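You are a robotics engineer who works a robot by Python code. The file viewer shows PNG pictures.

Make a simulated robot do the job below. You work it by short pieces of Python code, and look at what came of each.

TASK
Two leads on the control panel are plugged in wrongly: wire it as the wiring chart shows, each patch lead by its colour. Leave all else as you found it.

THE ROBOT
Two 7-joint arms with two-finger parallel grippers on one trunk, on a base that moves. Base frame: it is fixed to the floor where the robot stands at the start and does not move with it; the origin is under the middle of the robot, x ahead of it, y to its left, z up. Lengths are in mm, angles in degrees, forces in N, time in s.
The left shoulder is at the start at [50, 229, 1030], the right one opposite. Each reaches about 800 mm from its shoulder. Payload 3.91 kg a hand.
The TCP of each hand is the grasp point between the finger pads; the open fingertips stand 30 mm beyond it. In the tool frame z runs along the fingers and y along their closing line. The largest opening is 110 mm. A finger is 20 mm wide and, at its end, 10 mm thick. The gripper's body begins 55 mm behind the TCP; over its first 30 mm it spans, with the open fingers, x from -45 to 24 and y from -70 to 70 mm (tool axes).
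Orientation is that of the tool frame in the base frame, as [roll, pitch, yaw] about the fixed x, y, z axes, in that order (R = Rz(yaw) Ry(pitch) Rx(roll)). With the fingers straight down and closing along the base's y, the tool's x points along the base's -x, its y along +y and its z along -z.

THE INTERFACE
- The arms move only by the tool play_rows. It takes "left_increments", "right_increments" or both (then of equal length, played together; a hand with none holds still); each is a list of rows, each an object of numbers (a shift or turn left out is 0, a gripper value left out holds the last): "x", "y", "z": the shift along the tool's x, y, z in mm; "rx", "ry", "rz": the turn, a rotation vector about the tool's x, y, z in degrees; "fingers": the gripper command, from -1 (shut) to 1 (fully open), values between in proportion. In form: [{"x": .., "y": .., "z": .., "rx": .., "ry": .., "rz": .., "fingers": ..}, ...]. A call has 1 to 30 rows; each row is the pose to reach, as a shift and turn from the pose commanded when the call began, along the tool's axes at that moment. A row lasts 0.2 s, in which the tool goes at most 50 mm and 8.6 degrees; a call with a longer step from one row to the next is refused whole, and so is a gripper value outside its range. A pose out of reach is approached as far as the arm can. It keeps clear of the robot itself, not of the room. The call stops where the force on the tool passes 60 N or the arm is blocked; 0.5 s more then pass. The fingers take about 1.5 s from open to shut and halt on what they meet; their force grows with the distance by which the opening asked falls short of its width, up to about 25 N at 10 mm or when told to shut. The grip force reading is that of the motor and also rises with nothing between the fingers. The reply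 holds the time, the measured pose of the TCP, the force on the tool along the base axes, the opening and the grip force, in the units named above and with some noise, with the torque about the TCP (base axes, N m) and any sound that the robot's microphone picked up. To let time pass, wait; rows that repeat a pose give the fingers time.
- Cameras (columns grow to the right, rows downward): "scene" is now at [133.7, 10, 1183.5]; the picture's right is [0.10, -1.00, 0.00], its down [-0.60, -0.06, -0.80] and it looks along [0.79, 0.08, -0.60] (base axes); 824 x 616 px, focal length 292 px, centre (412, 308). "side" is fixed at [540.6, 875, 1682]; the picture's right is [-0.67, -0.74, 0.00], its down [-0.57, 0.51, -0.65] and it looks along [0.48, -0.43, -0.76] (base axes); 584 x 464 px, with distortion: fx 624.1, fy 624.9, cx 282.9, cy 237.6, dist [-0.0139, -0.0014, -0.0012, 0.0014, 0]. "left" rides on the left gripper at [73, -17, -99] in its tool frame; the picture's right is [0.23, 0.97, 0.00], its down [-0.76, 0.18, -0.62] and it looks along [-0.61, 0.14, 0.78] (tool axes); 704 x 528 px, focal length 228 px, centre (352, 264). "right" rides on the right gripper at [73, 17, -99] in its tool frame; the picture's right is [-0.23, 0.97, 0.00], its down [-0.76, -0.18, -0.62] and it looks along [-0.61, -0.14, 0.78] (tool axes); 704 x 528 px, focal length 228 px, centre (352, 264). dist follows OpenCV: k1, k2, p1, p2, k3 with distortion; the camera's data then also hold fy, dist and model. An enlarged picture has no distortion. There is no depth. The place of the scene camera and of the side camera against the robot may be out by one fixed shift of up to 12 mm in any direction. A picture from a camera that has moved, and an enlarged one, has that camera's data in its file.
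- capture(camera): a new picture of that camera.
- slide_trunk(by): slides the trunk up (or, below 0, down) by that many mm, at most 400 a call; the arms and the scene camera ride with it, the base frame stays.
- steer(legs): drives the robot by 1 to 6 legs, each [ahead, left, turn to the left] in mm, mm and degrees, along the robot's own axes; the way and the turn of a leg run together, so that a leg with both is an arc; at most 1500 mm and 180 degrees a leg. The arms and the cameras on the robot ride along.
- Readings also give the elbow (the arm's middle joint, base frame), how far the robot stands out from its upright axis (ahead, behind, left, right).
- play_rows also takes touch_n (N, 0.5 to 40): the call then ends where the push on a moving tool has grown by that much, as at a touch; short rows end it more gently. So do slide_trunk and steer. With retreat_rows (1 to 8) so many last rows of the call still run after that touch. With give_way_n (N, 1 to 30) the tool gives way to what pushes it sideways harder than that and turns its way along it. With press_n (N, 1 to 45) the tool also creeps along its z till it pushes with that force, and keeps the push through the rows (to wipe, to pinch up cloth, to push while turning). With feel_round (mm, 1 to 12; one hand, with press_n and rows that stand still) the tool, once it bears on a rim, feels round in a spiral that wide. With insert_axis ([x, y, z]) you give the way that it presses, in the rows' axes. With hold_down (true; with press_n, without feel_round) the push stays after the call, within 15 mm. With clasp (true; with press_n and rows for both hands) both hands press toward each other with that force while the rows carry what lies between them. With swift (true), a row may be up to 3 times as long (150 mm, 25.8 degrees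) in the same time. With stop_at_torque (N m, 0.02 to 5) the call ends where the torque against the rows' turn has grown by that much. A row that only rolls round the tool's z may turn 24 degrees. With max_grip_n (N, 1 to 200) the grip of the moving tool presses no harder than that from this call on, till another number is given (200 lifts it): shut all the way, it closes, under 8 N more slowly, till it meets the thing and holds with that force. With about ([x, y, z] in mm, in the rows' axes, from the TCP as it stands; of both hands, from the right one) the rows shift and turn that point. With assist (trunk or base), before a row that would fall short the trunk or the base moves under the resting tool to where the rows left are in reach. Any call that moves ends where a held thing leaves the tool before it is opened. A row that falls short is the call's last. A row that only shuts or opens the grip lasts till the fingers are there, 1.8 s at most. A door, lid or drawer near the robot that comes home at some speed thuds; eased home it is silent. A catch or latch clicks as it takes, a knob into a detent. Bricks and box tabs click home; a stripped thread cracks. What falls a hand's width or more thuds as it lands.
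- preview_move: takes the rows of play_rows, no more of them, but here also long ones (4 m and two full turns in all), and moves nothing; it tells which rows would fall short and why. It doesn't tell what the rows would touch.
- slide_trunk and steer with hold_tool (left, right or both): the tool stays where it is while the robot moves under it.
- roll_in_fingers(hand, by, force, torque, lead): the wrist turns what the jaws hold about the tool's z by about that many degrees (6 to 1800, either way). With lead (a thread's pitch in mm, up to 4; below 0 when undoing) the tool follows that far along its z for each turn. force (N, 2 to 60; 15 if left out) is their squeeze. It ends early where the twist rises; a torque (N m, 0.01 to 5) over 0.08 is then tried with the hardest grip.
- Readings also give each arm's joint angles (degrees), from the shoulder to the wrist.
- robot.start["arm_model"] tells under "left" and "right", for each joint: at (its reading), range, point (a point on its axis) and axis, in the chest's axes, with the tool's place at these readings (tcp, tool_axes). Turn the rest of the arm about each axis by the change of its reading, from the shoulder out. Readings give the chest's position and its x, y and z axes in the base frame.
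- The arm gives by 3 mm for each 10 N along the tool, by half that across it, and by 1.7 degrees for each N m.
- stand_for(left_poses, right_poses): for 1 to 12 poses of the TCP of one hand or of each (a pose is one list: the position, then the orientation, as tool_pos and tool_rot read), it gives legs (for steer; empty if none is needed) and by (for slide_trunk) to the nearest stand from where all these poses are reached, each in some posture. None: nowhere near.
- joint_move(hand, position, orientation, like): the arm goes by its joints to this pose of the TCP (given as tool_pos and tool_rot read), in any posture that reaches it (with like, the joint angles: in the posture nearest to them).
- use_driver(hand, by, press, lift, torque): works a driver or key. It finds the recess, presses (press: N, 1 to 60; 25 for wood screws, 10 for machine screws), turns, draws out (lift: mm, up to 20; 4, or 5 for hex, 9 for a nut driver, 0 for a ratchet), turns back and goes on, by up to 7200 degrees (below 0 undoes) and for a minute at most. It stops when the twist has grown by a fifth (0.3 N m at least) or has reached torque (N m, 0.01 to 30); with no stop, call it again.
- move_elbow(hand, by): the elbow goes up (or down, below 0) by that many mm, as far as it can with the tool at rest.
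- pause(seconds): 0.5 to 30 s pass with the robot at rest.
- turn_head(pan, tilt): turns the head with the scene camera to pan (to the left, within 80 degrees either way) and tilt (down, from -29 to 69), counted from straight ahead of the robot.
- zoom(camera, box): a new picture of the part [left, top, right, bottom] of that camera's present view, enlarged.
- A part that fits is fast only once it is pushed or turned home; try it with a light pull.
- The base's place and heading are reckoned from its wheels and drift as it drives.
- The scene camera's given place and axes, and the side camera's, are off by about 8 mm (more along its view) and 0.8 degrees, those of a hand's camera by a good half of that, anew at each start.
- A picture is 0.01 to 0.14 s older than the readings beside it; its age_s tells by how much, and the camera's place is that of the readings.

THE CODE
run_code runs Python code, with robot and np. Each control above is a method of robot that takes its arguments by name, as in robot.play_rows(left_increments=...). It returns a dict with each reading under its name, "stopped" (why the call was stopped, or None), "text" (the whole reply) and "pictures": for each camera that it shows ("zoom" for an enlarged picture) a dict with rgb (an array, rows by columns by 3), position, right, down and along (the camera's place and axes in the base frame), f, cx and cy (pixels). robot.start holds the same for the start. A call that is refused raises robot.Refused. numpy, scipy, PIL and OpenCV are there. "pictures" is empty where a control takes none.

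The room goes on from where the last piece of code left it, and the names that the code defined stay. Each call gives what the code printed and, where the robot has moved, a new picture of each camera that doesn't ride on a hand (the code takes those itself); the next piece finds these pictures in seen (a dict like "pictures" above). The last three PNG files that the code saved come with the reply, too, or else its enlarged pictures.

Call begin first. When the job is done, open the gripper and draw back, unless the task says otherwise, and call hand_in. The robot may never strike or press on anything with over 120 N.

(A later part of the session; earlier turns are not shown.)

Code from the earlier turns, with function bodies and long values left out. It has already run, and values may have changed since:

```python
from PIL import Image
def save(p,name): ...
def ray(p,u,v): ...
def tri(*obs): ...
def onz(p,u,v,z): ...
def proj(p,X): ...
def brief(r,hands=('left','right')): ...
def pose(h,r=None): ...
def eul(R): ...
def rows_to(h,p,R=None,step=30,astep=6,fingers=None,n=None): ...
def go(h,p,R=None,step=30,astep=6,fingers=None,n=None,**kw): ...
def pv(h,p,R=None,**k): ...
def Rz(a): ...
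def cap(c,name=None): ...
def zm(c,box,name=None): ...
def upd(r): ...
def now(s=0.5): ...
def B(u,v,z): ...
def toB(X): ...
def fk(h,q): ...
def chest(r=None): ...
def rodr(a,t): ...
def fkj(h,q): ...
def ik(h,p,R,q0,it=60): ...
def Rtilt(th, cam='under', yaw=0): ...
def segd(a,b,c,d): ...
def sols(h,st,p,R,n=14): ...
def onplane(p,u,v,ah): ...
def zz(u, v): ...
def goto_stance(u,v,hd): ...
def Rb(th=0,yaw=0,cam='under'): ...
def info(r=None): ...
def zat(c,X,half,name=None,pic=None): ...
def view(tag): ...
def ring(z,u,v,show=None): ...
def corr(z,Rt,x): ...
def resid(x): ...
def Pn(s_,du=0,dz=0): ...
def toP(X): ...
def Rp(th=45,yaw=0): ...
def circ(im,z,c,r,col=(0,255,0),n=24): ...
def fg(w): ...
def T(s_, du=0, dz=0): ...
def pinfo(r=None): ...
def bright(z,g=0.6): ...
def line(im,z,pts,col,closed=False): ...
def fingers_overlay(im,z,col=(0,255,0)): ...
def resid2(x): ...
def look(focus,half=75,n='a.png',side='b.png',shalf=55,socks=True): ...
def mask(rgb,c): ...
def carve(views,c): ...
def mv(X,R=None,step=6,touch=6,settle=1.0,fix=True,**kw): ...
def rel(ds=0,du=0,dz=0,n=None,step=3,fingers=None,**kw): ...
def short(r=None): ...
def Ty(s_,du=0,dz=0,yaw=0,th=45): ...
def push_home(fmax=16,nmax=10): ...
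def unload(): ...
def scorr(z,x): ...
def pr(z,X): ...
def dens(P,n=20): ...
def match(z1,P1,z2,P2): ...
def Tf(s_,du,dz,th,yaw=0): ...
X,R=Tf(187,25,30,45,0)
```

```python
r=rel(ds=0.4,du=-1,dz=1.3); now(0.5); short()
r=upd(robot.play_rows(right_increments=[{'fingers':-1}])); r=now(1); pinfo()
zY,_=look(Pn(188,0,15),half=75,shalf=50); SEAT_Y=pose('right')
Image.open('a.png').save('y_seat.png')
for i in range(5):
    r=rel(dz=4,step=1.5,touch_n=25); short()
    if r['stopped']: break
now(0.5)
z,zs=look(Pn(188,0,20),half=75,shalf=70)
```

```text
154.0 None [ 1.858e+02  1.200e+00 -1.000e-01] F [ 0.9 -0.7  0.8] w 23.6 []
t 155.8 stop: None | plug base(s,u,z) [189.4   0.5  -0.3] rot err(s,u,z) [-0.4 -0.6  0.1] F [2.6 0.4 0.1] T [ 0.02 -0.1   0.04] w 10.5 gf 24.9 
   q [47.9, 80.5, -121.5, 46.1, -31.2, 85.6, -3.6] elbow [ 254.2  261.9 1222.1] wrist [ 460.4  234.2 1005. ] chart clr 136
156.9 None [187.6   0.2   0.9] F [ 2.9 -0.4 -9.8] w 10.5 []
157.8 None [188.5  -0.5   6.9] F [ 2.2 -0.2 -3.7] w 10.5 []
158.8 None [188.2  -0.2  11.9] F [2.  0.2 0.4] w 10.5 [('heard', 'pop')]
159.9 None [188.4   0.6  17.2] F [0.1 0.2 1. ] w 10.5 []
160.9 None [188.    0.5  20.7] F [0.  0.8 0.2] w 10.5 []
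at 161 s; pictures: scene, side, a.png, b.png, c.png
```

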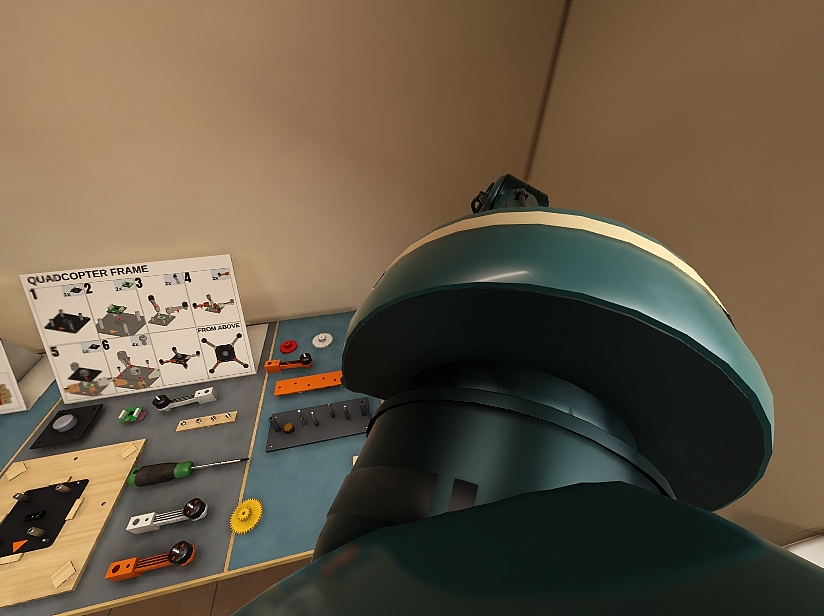

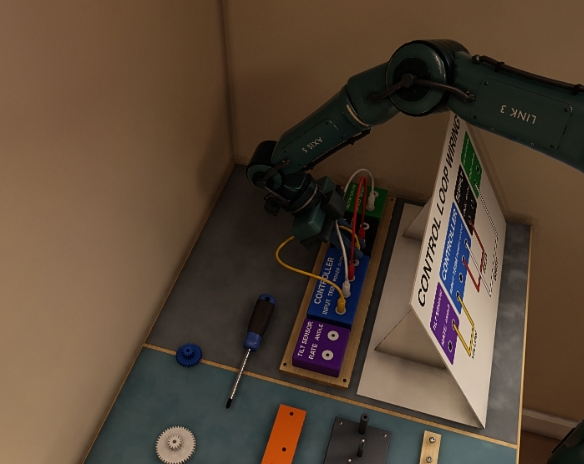

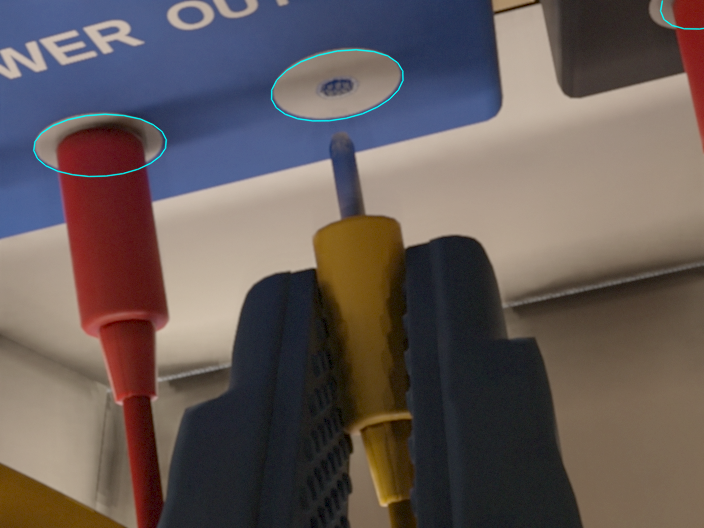

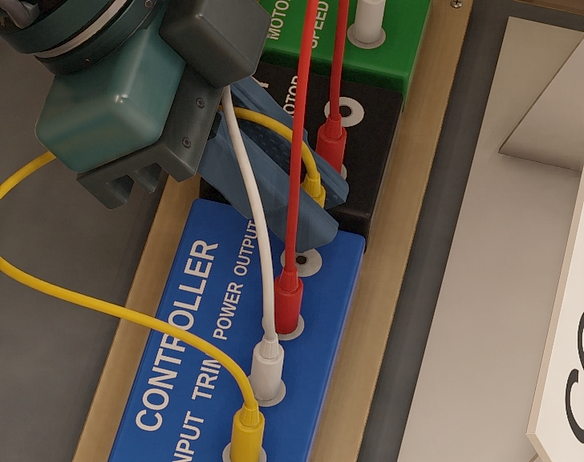

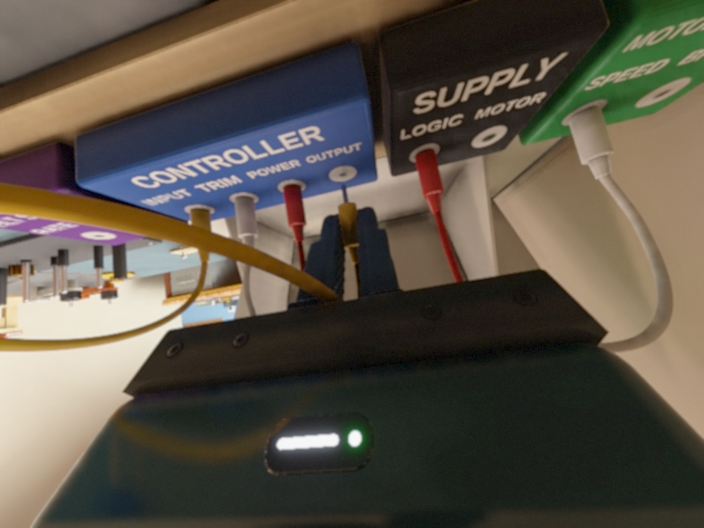

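```python
r=mv(T(188,40,21),step=4,touch=4,fix=False,settle=.5)
r=mv(T(140,45,21),step=4,touch=4,fix=False,settle=.5)
z,zs=look(Pn(140,30,40),half=150,shalf=80,socks=False)
```

```text
t 164.4 stop: None | plug base(s,u,z) [187.1  39.1  19.3] rot err(s,u,z) [-0.1 -0.3 -0. ] F [ 0.4 -0.1 -0.2] T [-0.01 -0.02 -0.02] w 10.5 gf 24.8 
   q [44.7, 74.5, -119.4, 28.9, -28.4, 96.1, -8.3] elbow [ 255.3  282.6 1197.7] wrist [ 497.1  232.8 1026. ] chart clr 128
t 167.8 stop: None | plug base(s,u,z) [140.7  45.5  23.4] rot err(s,u,z) [-0.   0.2 -0.1] F [-0.3 -0.1  1.4] T [ 0.03 -0.02  0.  ] w 10.5 gf 25.8 
   q [52.8, 74.9, -118.1, 35.1, -34.2, 95.1, -0.7] elbow [ 260.6  290.  1208.8] wrist [ 501.6  279.  1029.4] chart clr 140
at 168 s; pictures: scene, side, a.png, b.png, c.png
```

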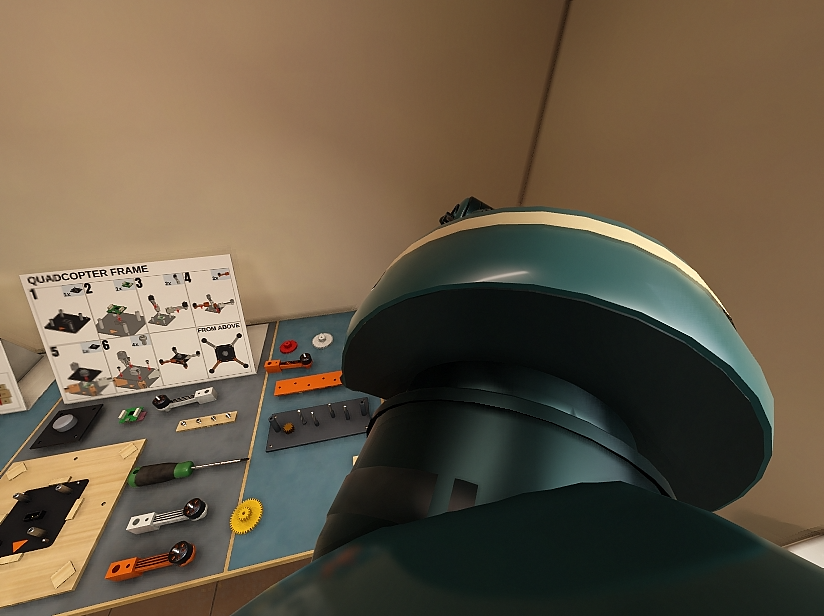

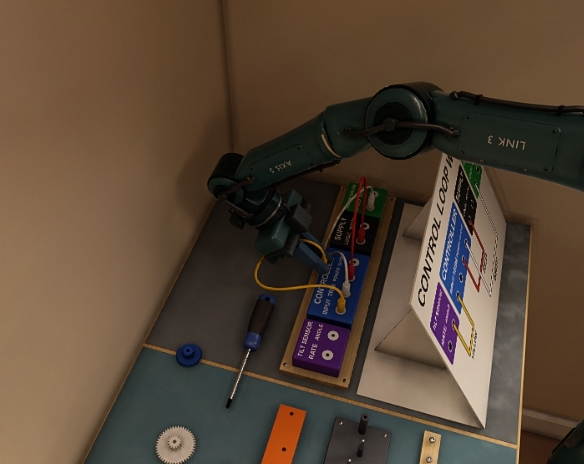

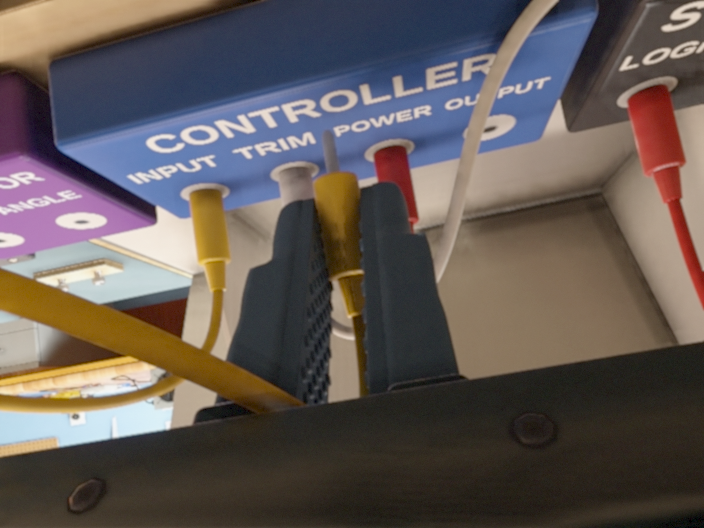

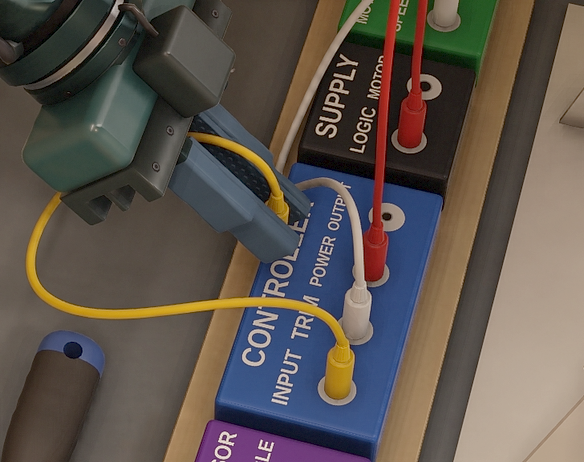

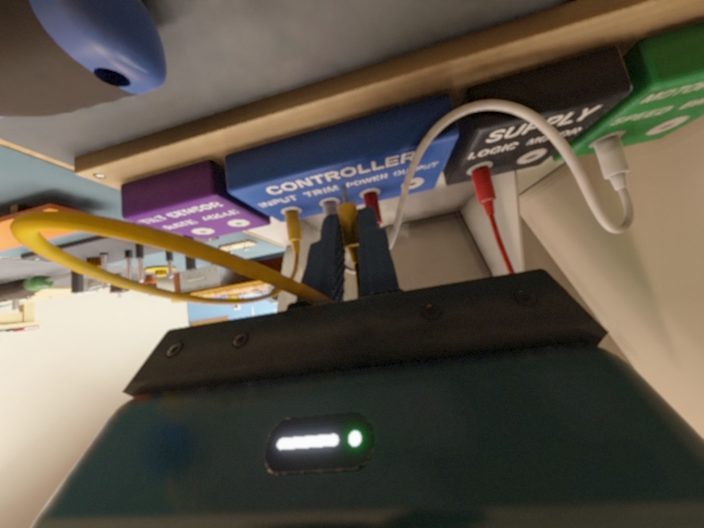

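```python
r=mv(T(132,42,100),step=5,touch=4,fix=False,settle=.5)
r=mv(T(80,15,105),step=5,touch=4,fix=False,settle=.5)
r=mv(T(36,0,90),step=5,touch=4,fix=False,settle=1)
z,zs=look(Pn(60,20,50),half=190,shalf=90,socks=False)
```

```text
t 171.9 stop: None | plug base(s,u,z) [131.4  43.4  99.2] rot err(s,u,z) [0.1 0.1 0.1] F [-0.2  0.8 -0.7] T [0.05 0.03 0.01] w 10.5 gf 25.0 
   q [68.7, 88.9, -110.9, 53.3, -51.5, 101.0, 12.0] elbow [ 246.5  238.  1259.8] wrist [ 499.5  287.4 1105. ] chart clr 178
t 175.2 stop: None | plug base(s,u,z) [ 81.7  13.  104.6] rot err(s,u,z) [-0.   0.2 -0. ] F [ 0.2  0.1 -0.2] T [0.01 0.04 0.02] w 10.5 gf 25.2 
   q [70.8, 92.2, -106.4, 68.6, -53.6, 97.7, 25.0] elbow [ 239.4  224.3 1267.7] wrist [ 469.3  338.5 1111.1] chart clr 177
t 178.7 stop: None | plug base(s,u,z) [35.4  1.4 90.1] rot err(s,u,z) [-0.1 -0.3 -0.1] F [-0.3 -0.3 -0.4] T [-0.01 -0.02  0.02] w 10.5 gf 24.8 
   q [69.8, 88.2, -105.8, 71.8, -52.1, 93.8, 31.0] elbow [ 248.8  242.3 1260.3] wrist [ 456.1  384.6 1095.3] chart clr 171
at 179 s; pictures: scene, side, a.png, b.png, c.png
```

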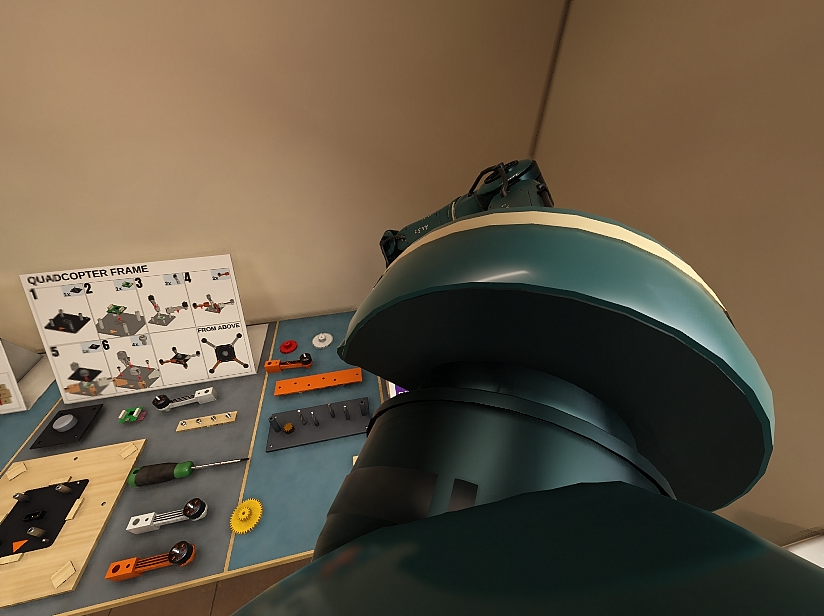

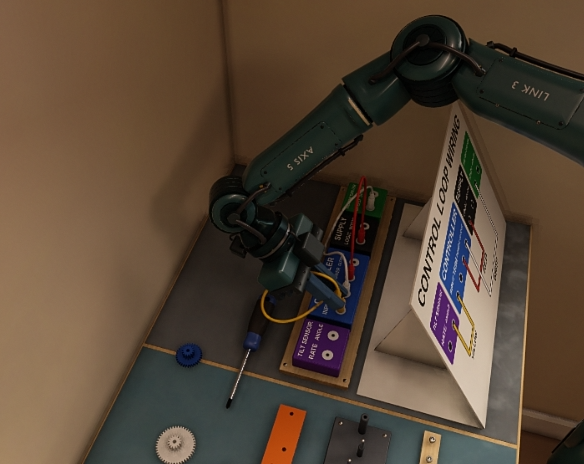

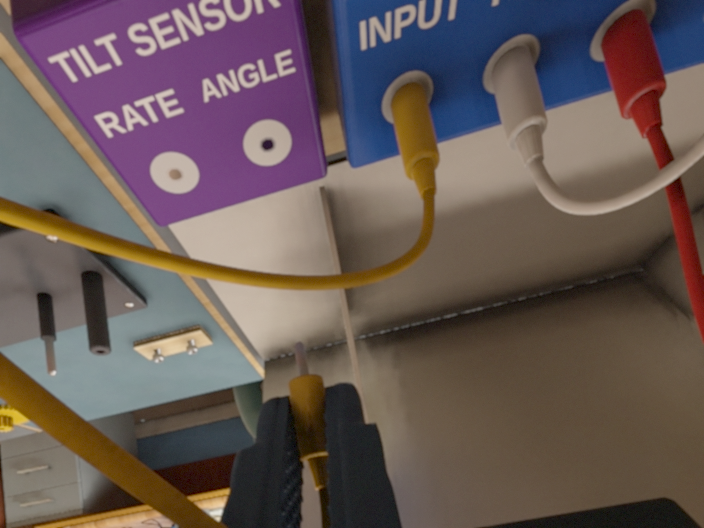

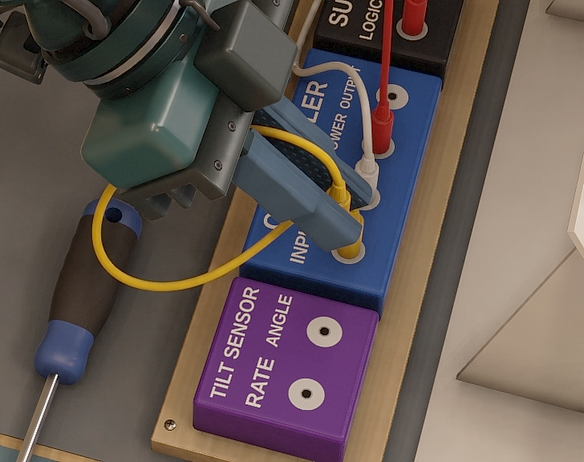

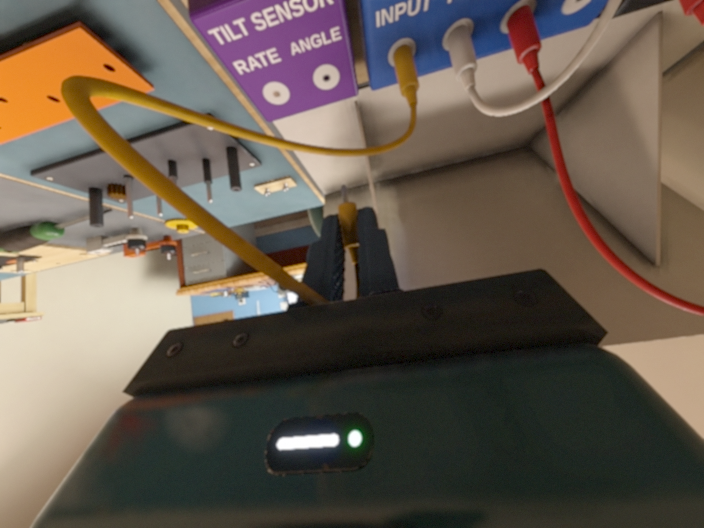

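```python
r=mv(T(36,-3,50),step=4,touch=4,fix=False,settle=.5)
r=mv(T(36,0,19),step=3,touch=4)
z,zs=look(Pn(36,0,12),half=75,shalf=60)
```

```text
t 181.7 stop: None | plug base(s,u,z) [34.2 -2.6 50.5] rot err(s,u,z) [-0.1 -0.3 -0.1] F [ 0.  -0.1 -0.1] T [-0.    0.01 -0.02] w 10.5 gf 25.1 
   q [64.7, 83.8, -108.2, 67.8, -48.7, 88.4, 27.0] elbow [ 256.2  260.5 1247.4] wrist [ 451.8  385.1 1056. ] chart clr 158
t 186.8 stop: None | plug base(s,u,z) [36.9 -1.2 17.8] rot err(s,u,z) [ 0.   0.3 -0.3] F [-0.1 -0.2  0.7] T [0. 0. 0.] w 10.5 gf 24.6 
   q [59.7, 79.1, -109.4, 61.6, -44.7, 85.3, 22.0] elbow [ 261.1  279.2 1230.8] wrist [ 453.6  381.6 1023.7] chart clr 147
at 187 s; pictures: scene, side, a.png, b.png, c.png
```

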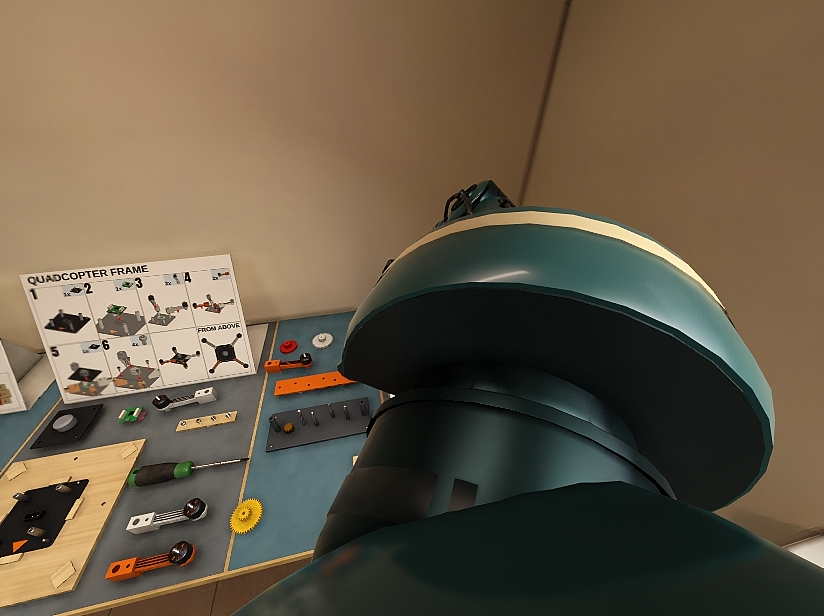

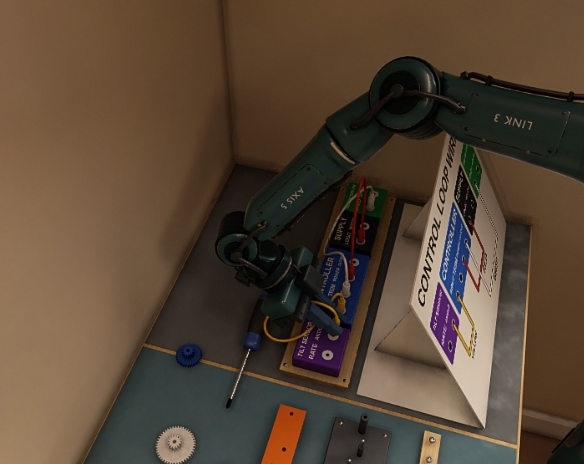

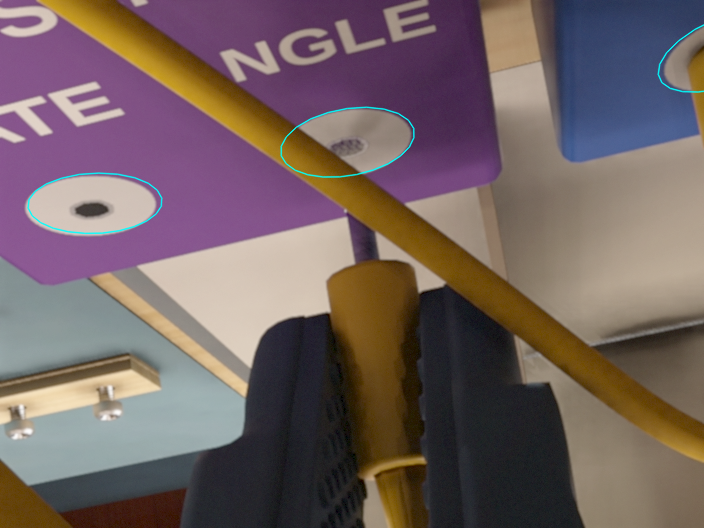

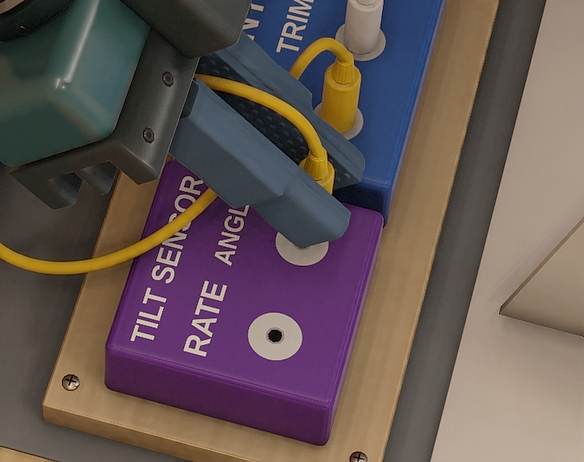

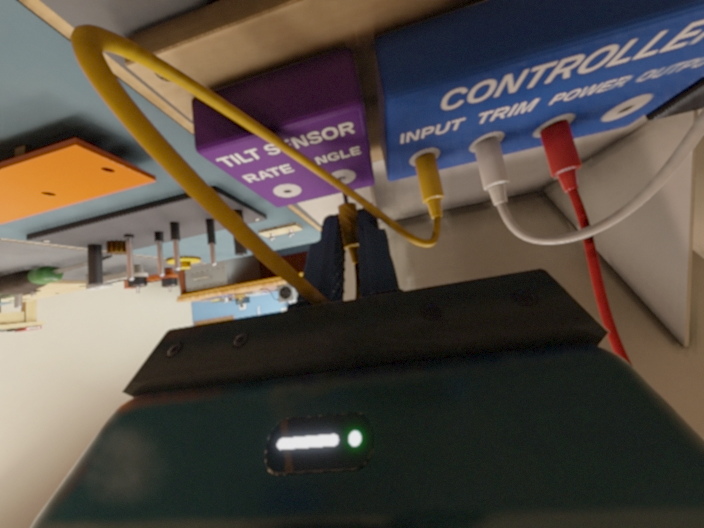

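```python
r=rel(ds=-0.5,du=1.3); r=now(0.5); short()
for i in range(4):
    r=rel(dz=-3,step=1,touch_n=4); short()
    if r['stopped']: break
now(.5)
z,zs=look(Pn(36,0,12),half=75,shalf=50)
```

```text
187.7 None [35.9  1.  17.5] F [0.4 0.4 0.4] w 10.5 []
188.8 None [36.5 -0.3 14.5] F [-0.  -0.6  0.3] w 10.5 []
189.8 None [36.4 -0.2 10.8] F [0.1 0.  0.4] w 10.5 []
190.5 None [35.7  0.5  9.8] F [ 1.  -0.1  2.5] w 10.5 []
191.5 None [36.9 -0.4  6.5] F [0.9 0.1 3.7] w 10.5 []
at 192 s; pictures: scene, side, a.png, b.png, c.png
```

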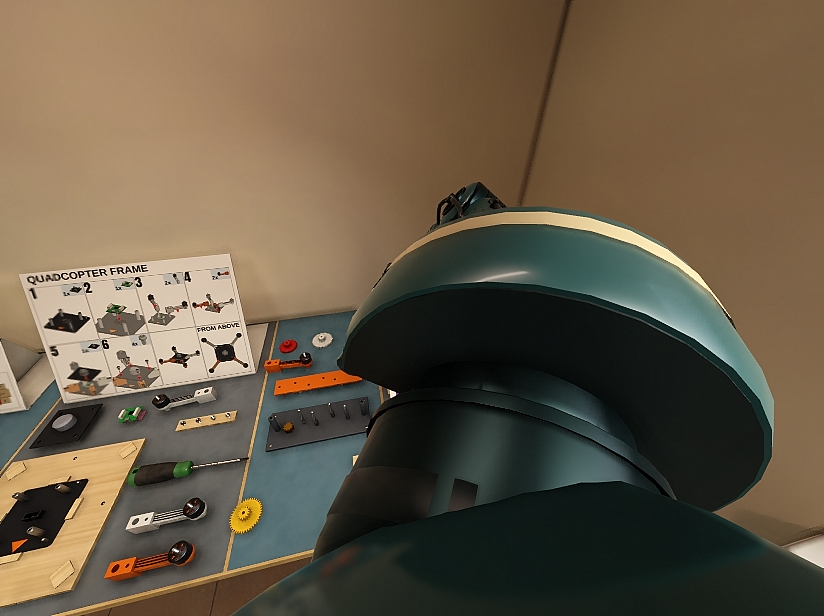

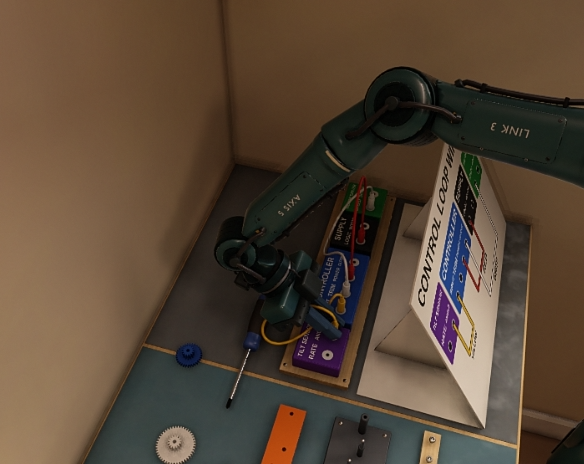

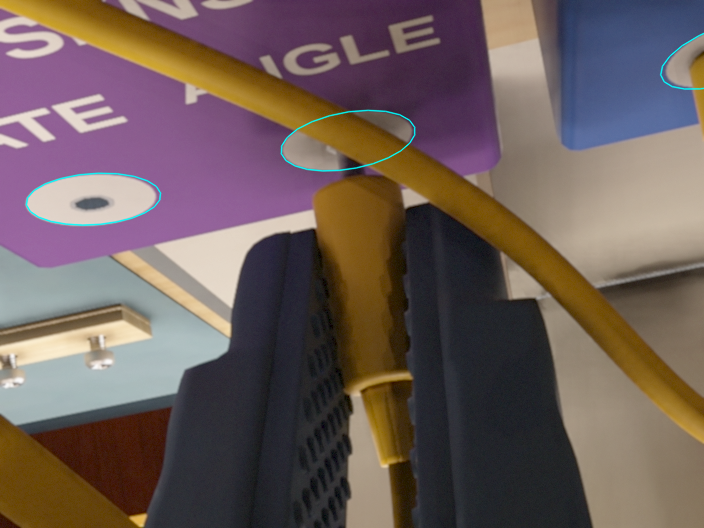

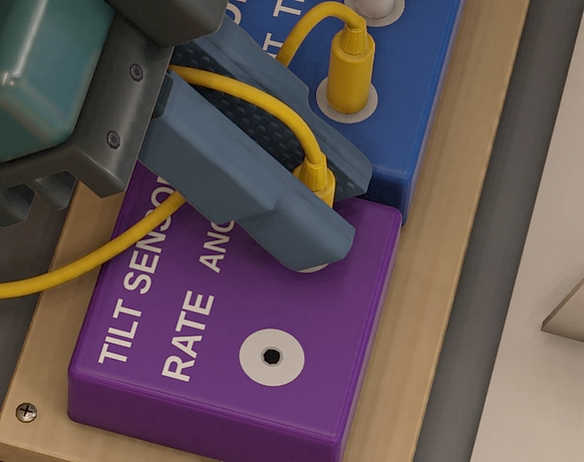

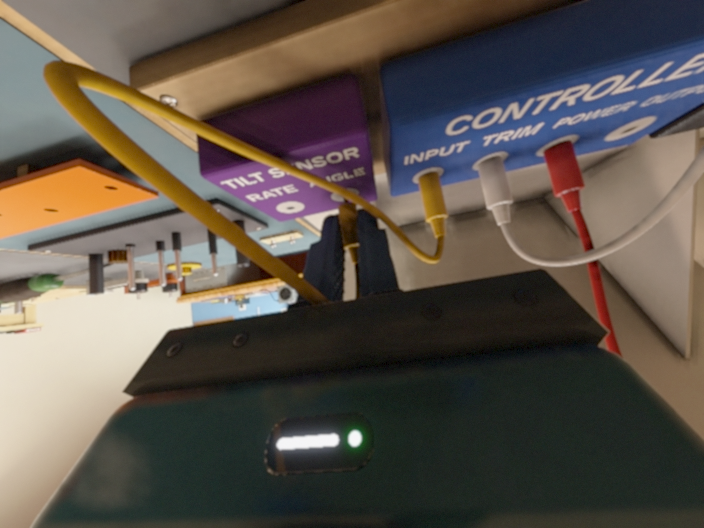

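```python
push_home(16,12)
z,zs=look(Pn(36,0,12),half=75,shalf=50)
```

```text
192.7 None [37.   1.5  7.2] F [ 1.1 -0.1  5.1] w 10.5 []
193.7 None [37.9  1.1  6.6] F [0.6 0.1 7.2] w 10.5 []
194.9 None [35.8 -0.4  3.8] F [ 1.5 -0.5 10.3] w 10.5 []
196.0 None [35.8 -0.5  3.8] F [-0.1  0.3 10.7] w 10.5 []
197.4 None [37.2  0.2  2.9] F [ 1.4 -0.9 10. ] w 10.5 []
198.6 None [36.5  0.9  1.1] F [ 1.8 -0.4  9.2] w 10.5 [('heard', 'snap')]
199.8 None [37.4 -0.2 -0.5] F [ 0.2 -0.4 11.6] w 10.5 []
200.9 None [37.3 -0.  -0.5] F [ 1.4 -0.9 15.9] w 10.5 []
201.4 None [37.3 -0.1 -0.5] F [ 0.7 -1.1 17. ] w 10.5 []
at 201 s; pictures: scene, side, a.png, b.png, c.png
```

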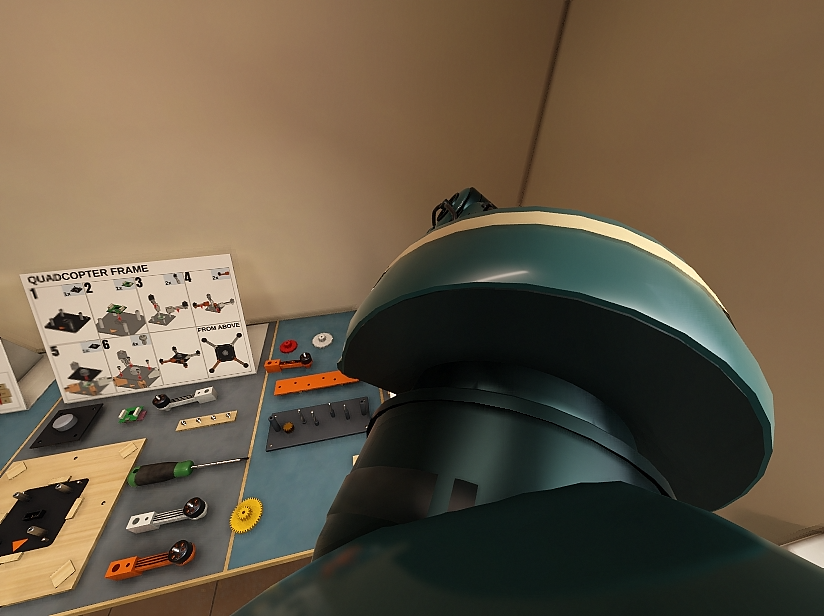

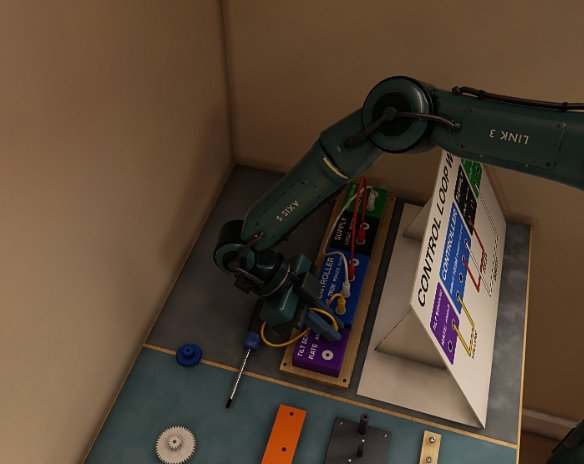

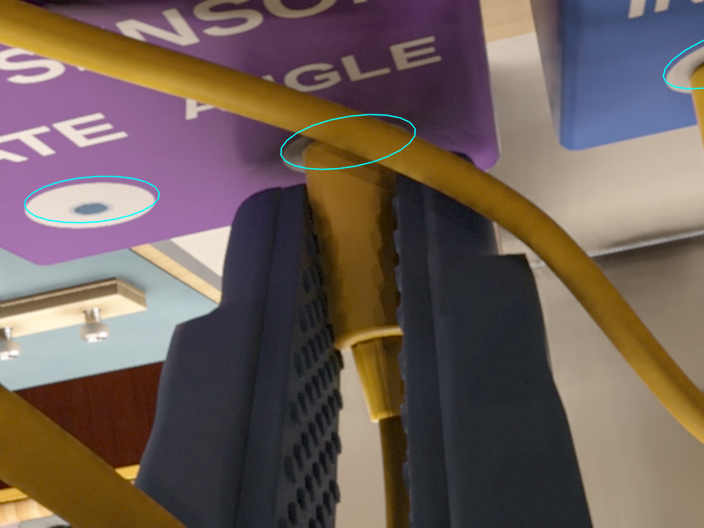

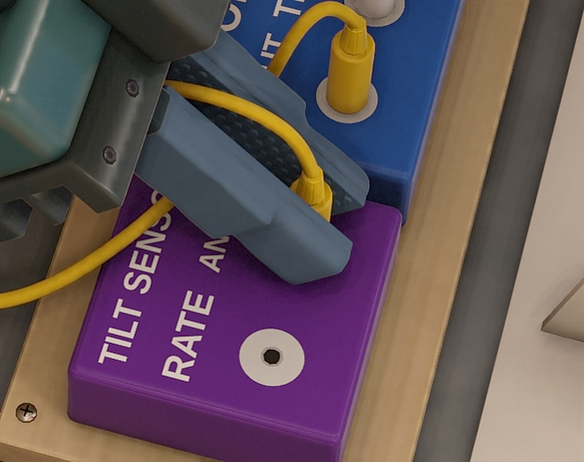

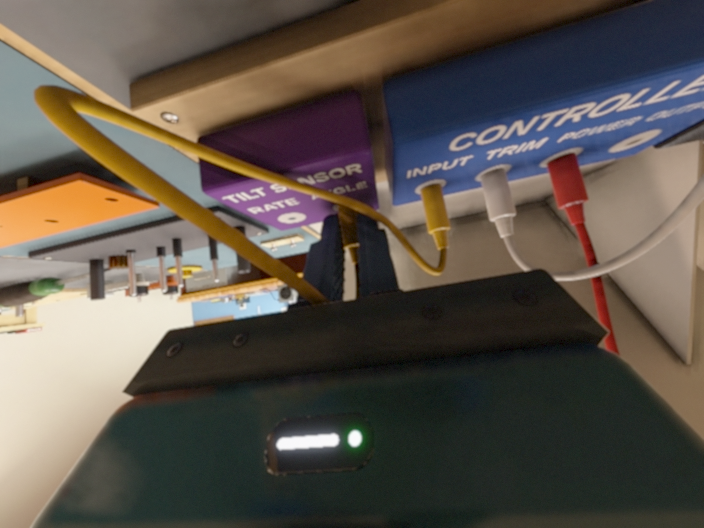

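```python
unload()
r=upd(robot.play_rows(right_increments=[{'fingers':fg(24)}])); r=now(0.5); short()
r=rel(du=15,dz=30,step=4,touch_n=4); short()
r=rel(du=8,dz=115,step=6,touch_n=4); r=now(0.5); pinfo()
r=mv(T(120,25,150),step=10,touch=None,fix=False)
z,zs=look(Pn(120,10,40),half=170,shalf=100,socks=False)
```

```text
202.8 None [37.4 -0.2 -0.5] F [ 1.  -0.1  5.4] w 10.5 []
203.9 None [37.2 -0.2 -0.5] F [ 0.1  0.5 -0.5] w 10.5 []
205.0 None [37.2 -0.2 -0.2] F [-1.3 -0.2 -0.1] w 24.3 []
207.2 None [36.4 14.9 29.9] F [ 0.3  0.4 -0.4] w 24.4 []
t 212.8 stop: None | plug base(s,u,z) [ 37.2  22.2 144.9] rot err(s,u,z) [-0.   0.2 -0.1] F [0.7 0.2 0.3] T [-0.01 -0.01 -0.01] w 24.4 gf 0.1 
   q [78.4, 90.8, -103.1, 70.4, -55.5, 104.3, 33.8] elbow [ 243.2  230.8 1265.5] wrist [ 477.2  380.6 1150.6] chart clr 186
t 216.0 stop: None | plug base(s,u,z) [121.2  25.5 149.4] rot err(s,u,z) [-0.   0.2 -0.1] F [ 0.   0.4 -0.3] T [-0.01 -0.03  0.  ] w 24.4 gf 0.1 
   q [75.3, 98.0, -103.1, 67.2, -58.7, 107.0, 22.9] elbow [ 223.   198.4 1274.7] wrist [ 480.6  296.9 1154.8] chart clr 187
at 216 s; pictures: scene, side, a.png, b.png, c.png
```

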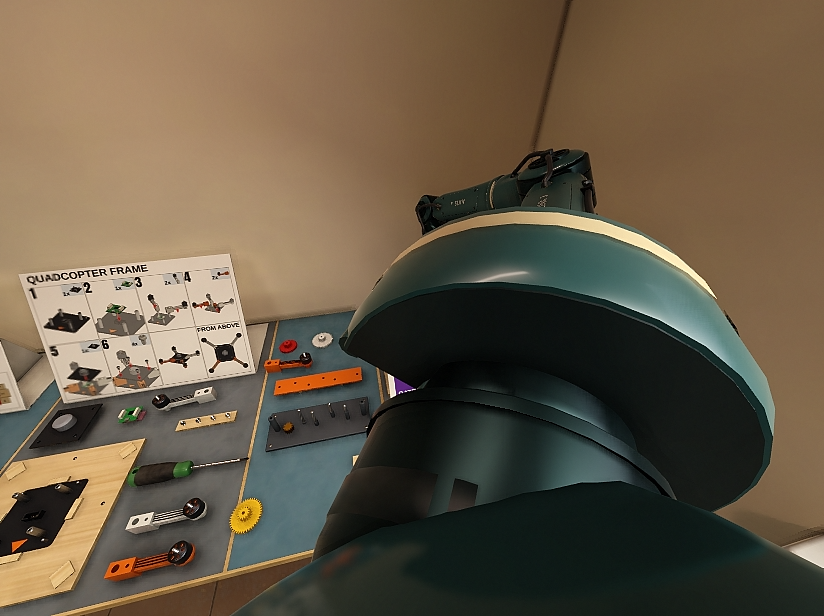

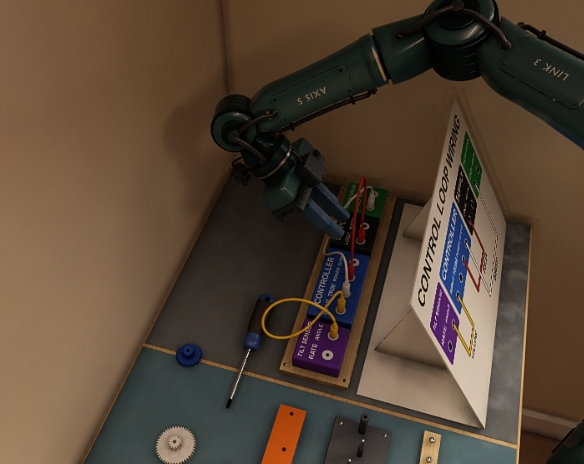

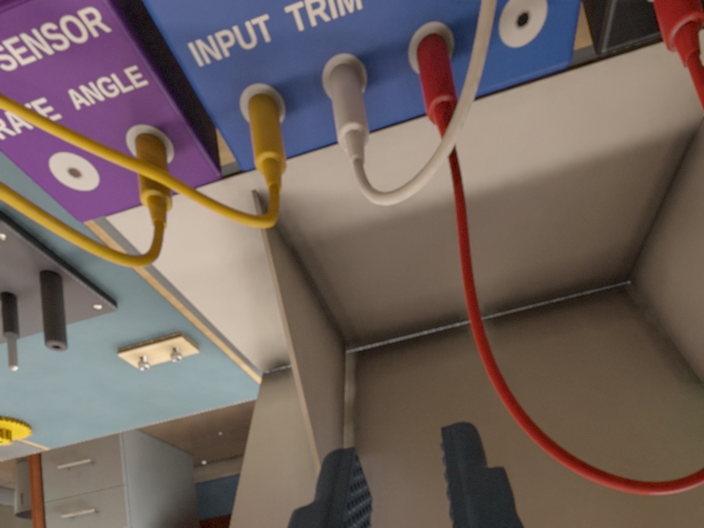

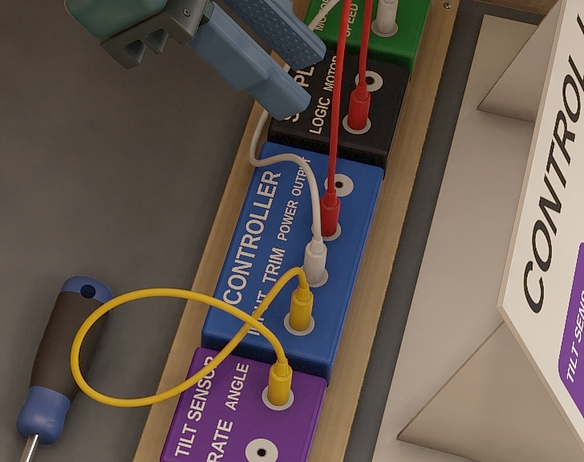

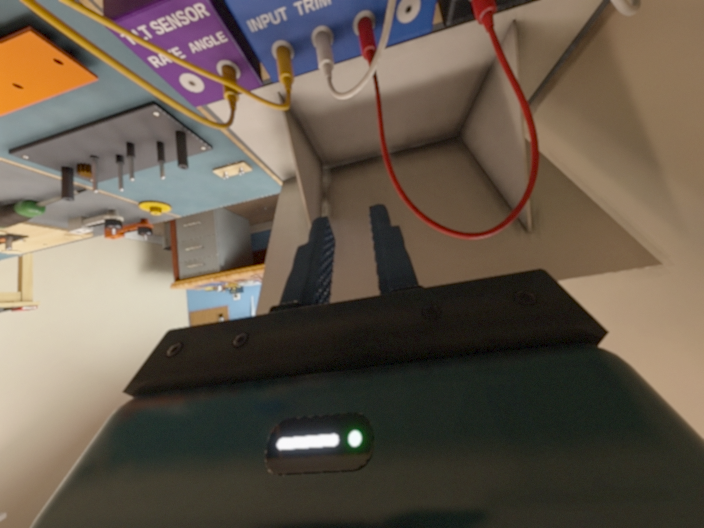

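```python
r=upd(robot.play_rows(right_increments=[{'fingers':fg(21)}])); now(0.5)
r=mv(T(119,36,90),step=6,touch=4,fix=False,settle=.5)
r=mv(T(120,34,22),step=4,touch=4,fix=False,settle=.5)
z,zs=look(Pn(120,10,30),half=110,shalf=60)
```

```text
t 220.3 stop: None | plug base(s,u,z) [117.9  35.9  91. ] rot err(s,u,z) [ 0.3 -0.1 -0.2] F [-0.2  0.1 -0.8] T [-0.04 -0.03  0.01] w 21.4 gf 0.1 
   q [68.4, 89.2, -110.2, 57.0, -51.6, 99.0, 15.2] elbow [ 245.4  235.3 1258.1] wrist [ 490.8  299.8 1096.8] chart clr 174
t 225.1 stop: None | plug base(s,u,z) [118.1  34.1  21.2] rot err(s,u,z) [-0.3 -0.   0.3] F [-0.2  0.7  0. ] T [ 0.02 -0.01  0.04] w 21.4 gf 0.0 
   q [53.9, 76.5, -114.5, 42.2, -38.2, 92.4, 4.6] elbow [ 259.   284.1 1218.9] wrist [ 489.7  299.7 1026.6] chart clr 144
at 225 s; pictures: scene, side, a.png, b.png, c.png
```

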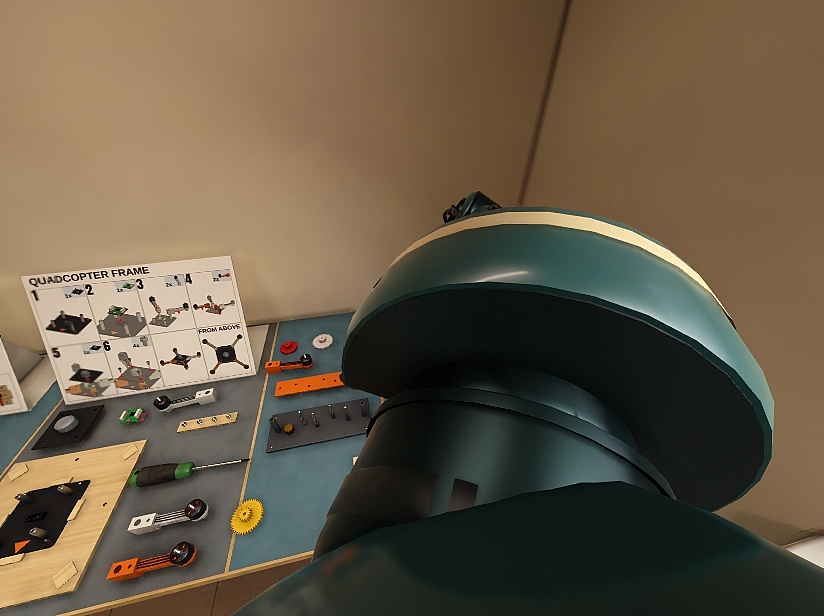

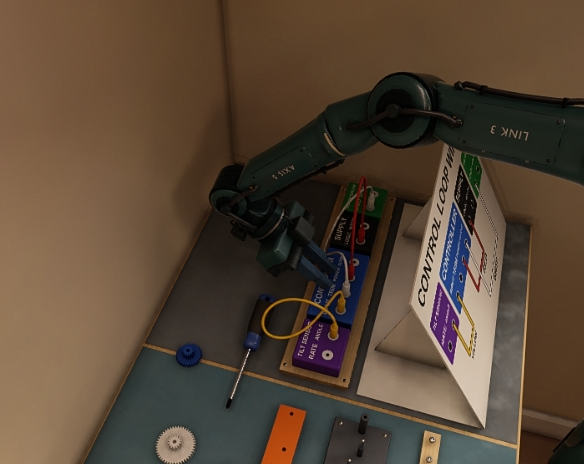

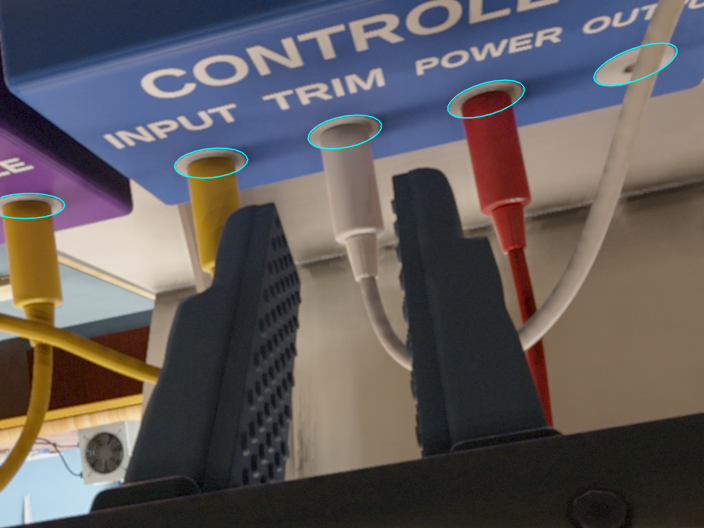

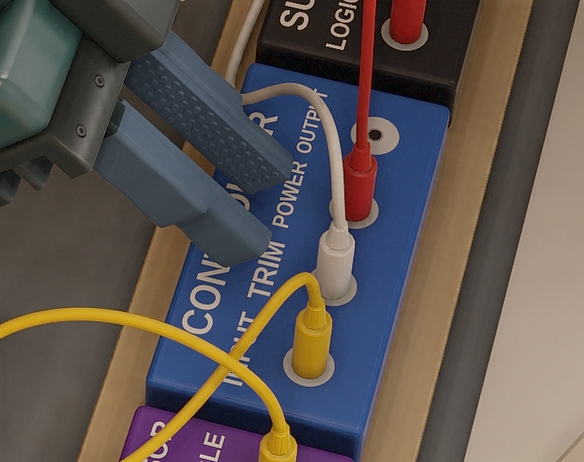

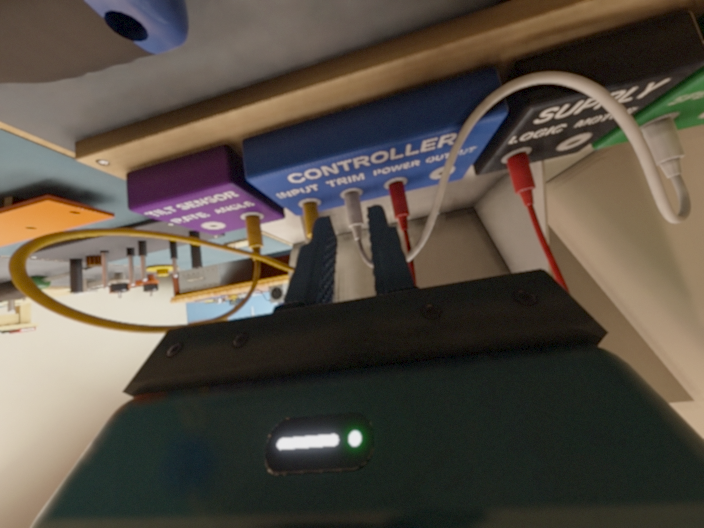

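```python
r=mv(T(120.3,14,8),step=3,touch=4,fix=False,settle=.5)
r=mv(T(120.3,0.5,0),step=3,touch=4,fix=False)
z,zs=look(Pn(120,0,12),half=75,shalf=50)
```

```text
t 227.7 stop: None | plug base(s,u,z) [122.8  13.2   8.3] rot err(s,u,z) [ 0.2 -0.1 -0.1] F [0.2 0.8 0.8] T [0.01 0.02 0.  ] w 21.4 gf 0.0 
   q [52.6, 79.2, -114.6, 49.6, -38.1, 86.8, 6.5] elbow [ 255.9  271.3 1225.9] wrist [ 467.8  295.1 1013.9] chart clr 142
t 230.4 stop: None | plug base(s,u,z) [119.7   1.5  -0.4] rot err(s,u,z) [ 0.2 -0.1  0. ] F [ 0.1  0.  -0.2] T [-0.01 -0.01  0.01] w 21.4 gf 0.0 
   q [52.1, 80.0, -114.6, 53.5, -38.2, 83.9, 7.9] elbow [ 254.9  267.5 1228. ] wrist [ 455.1  298.8 1005.9] chart clr 139
at 230 s; pictures: scene, side, a.png, b.png, c.png
```

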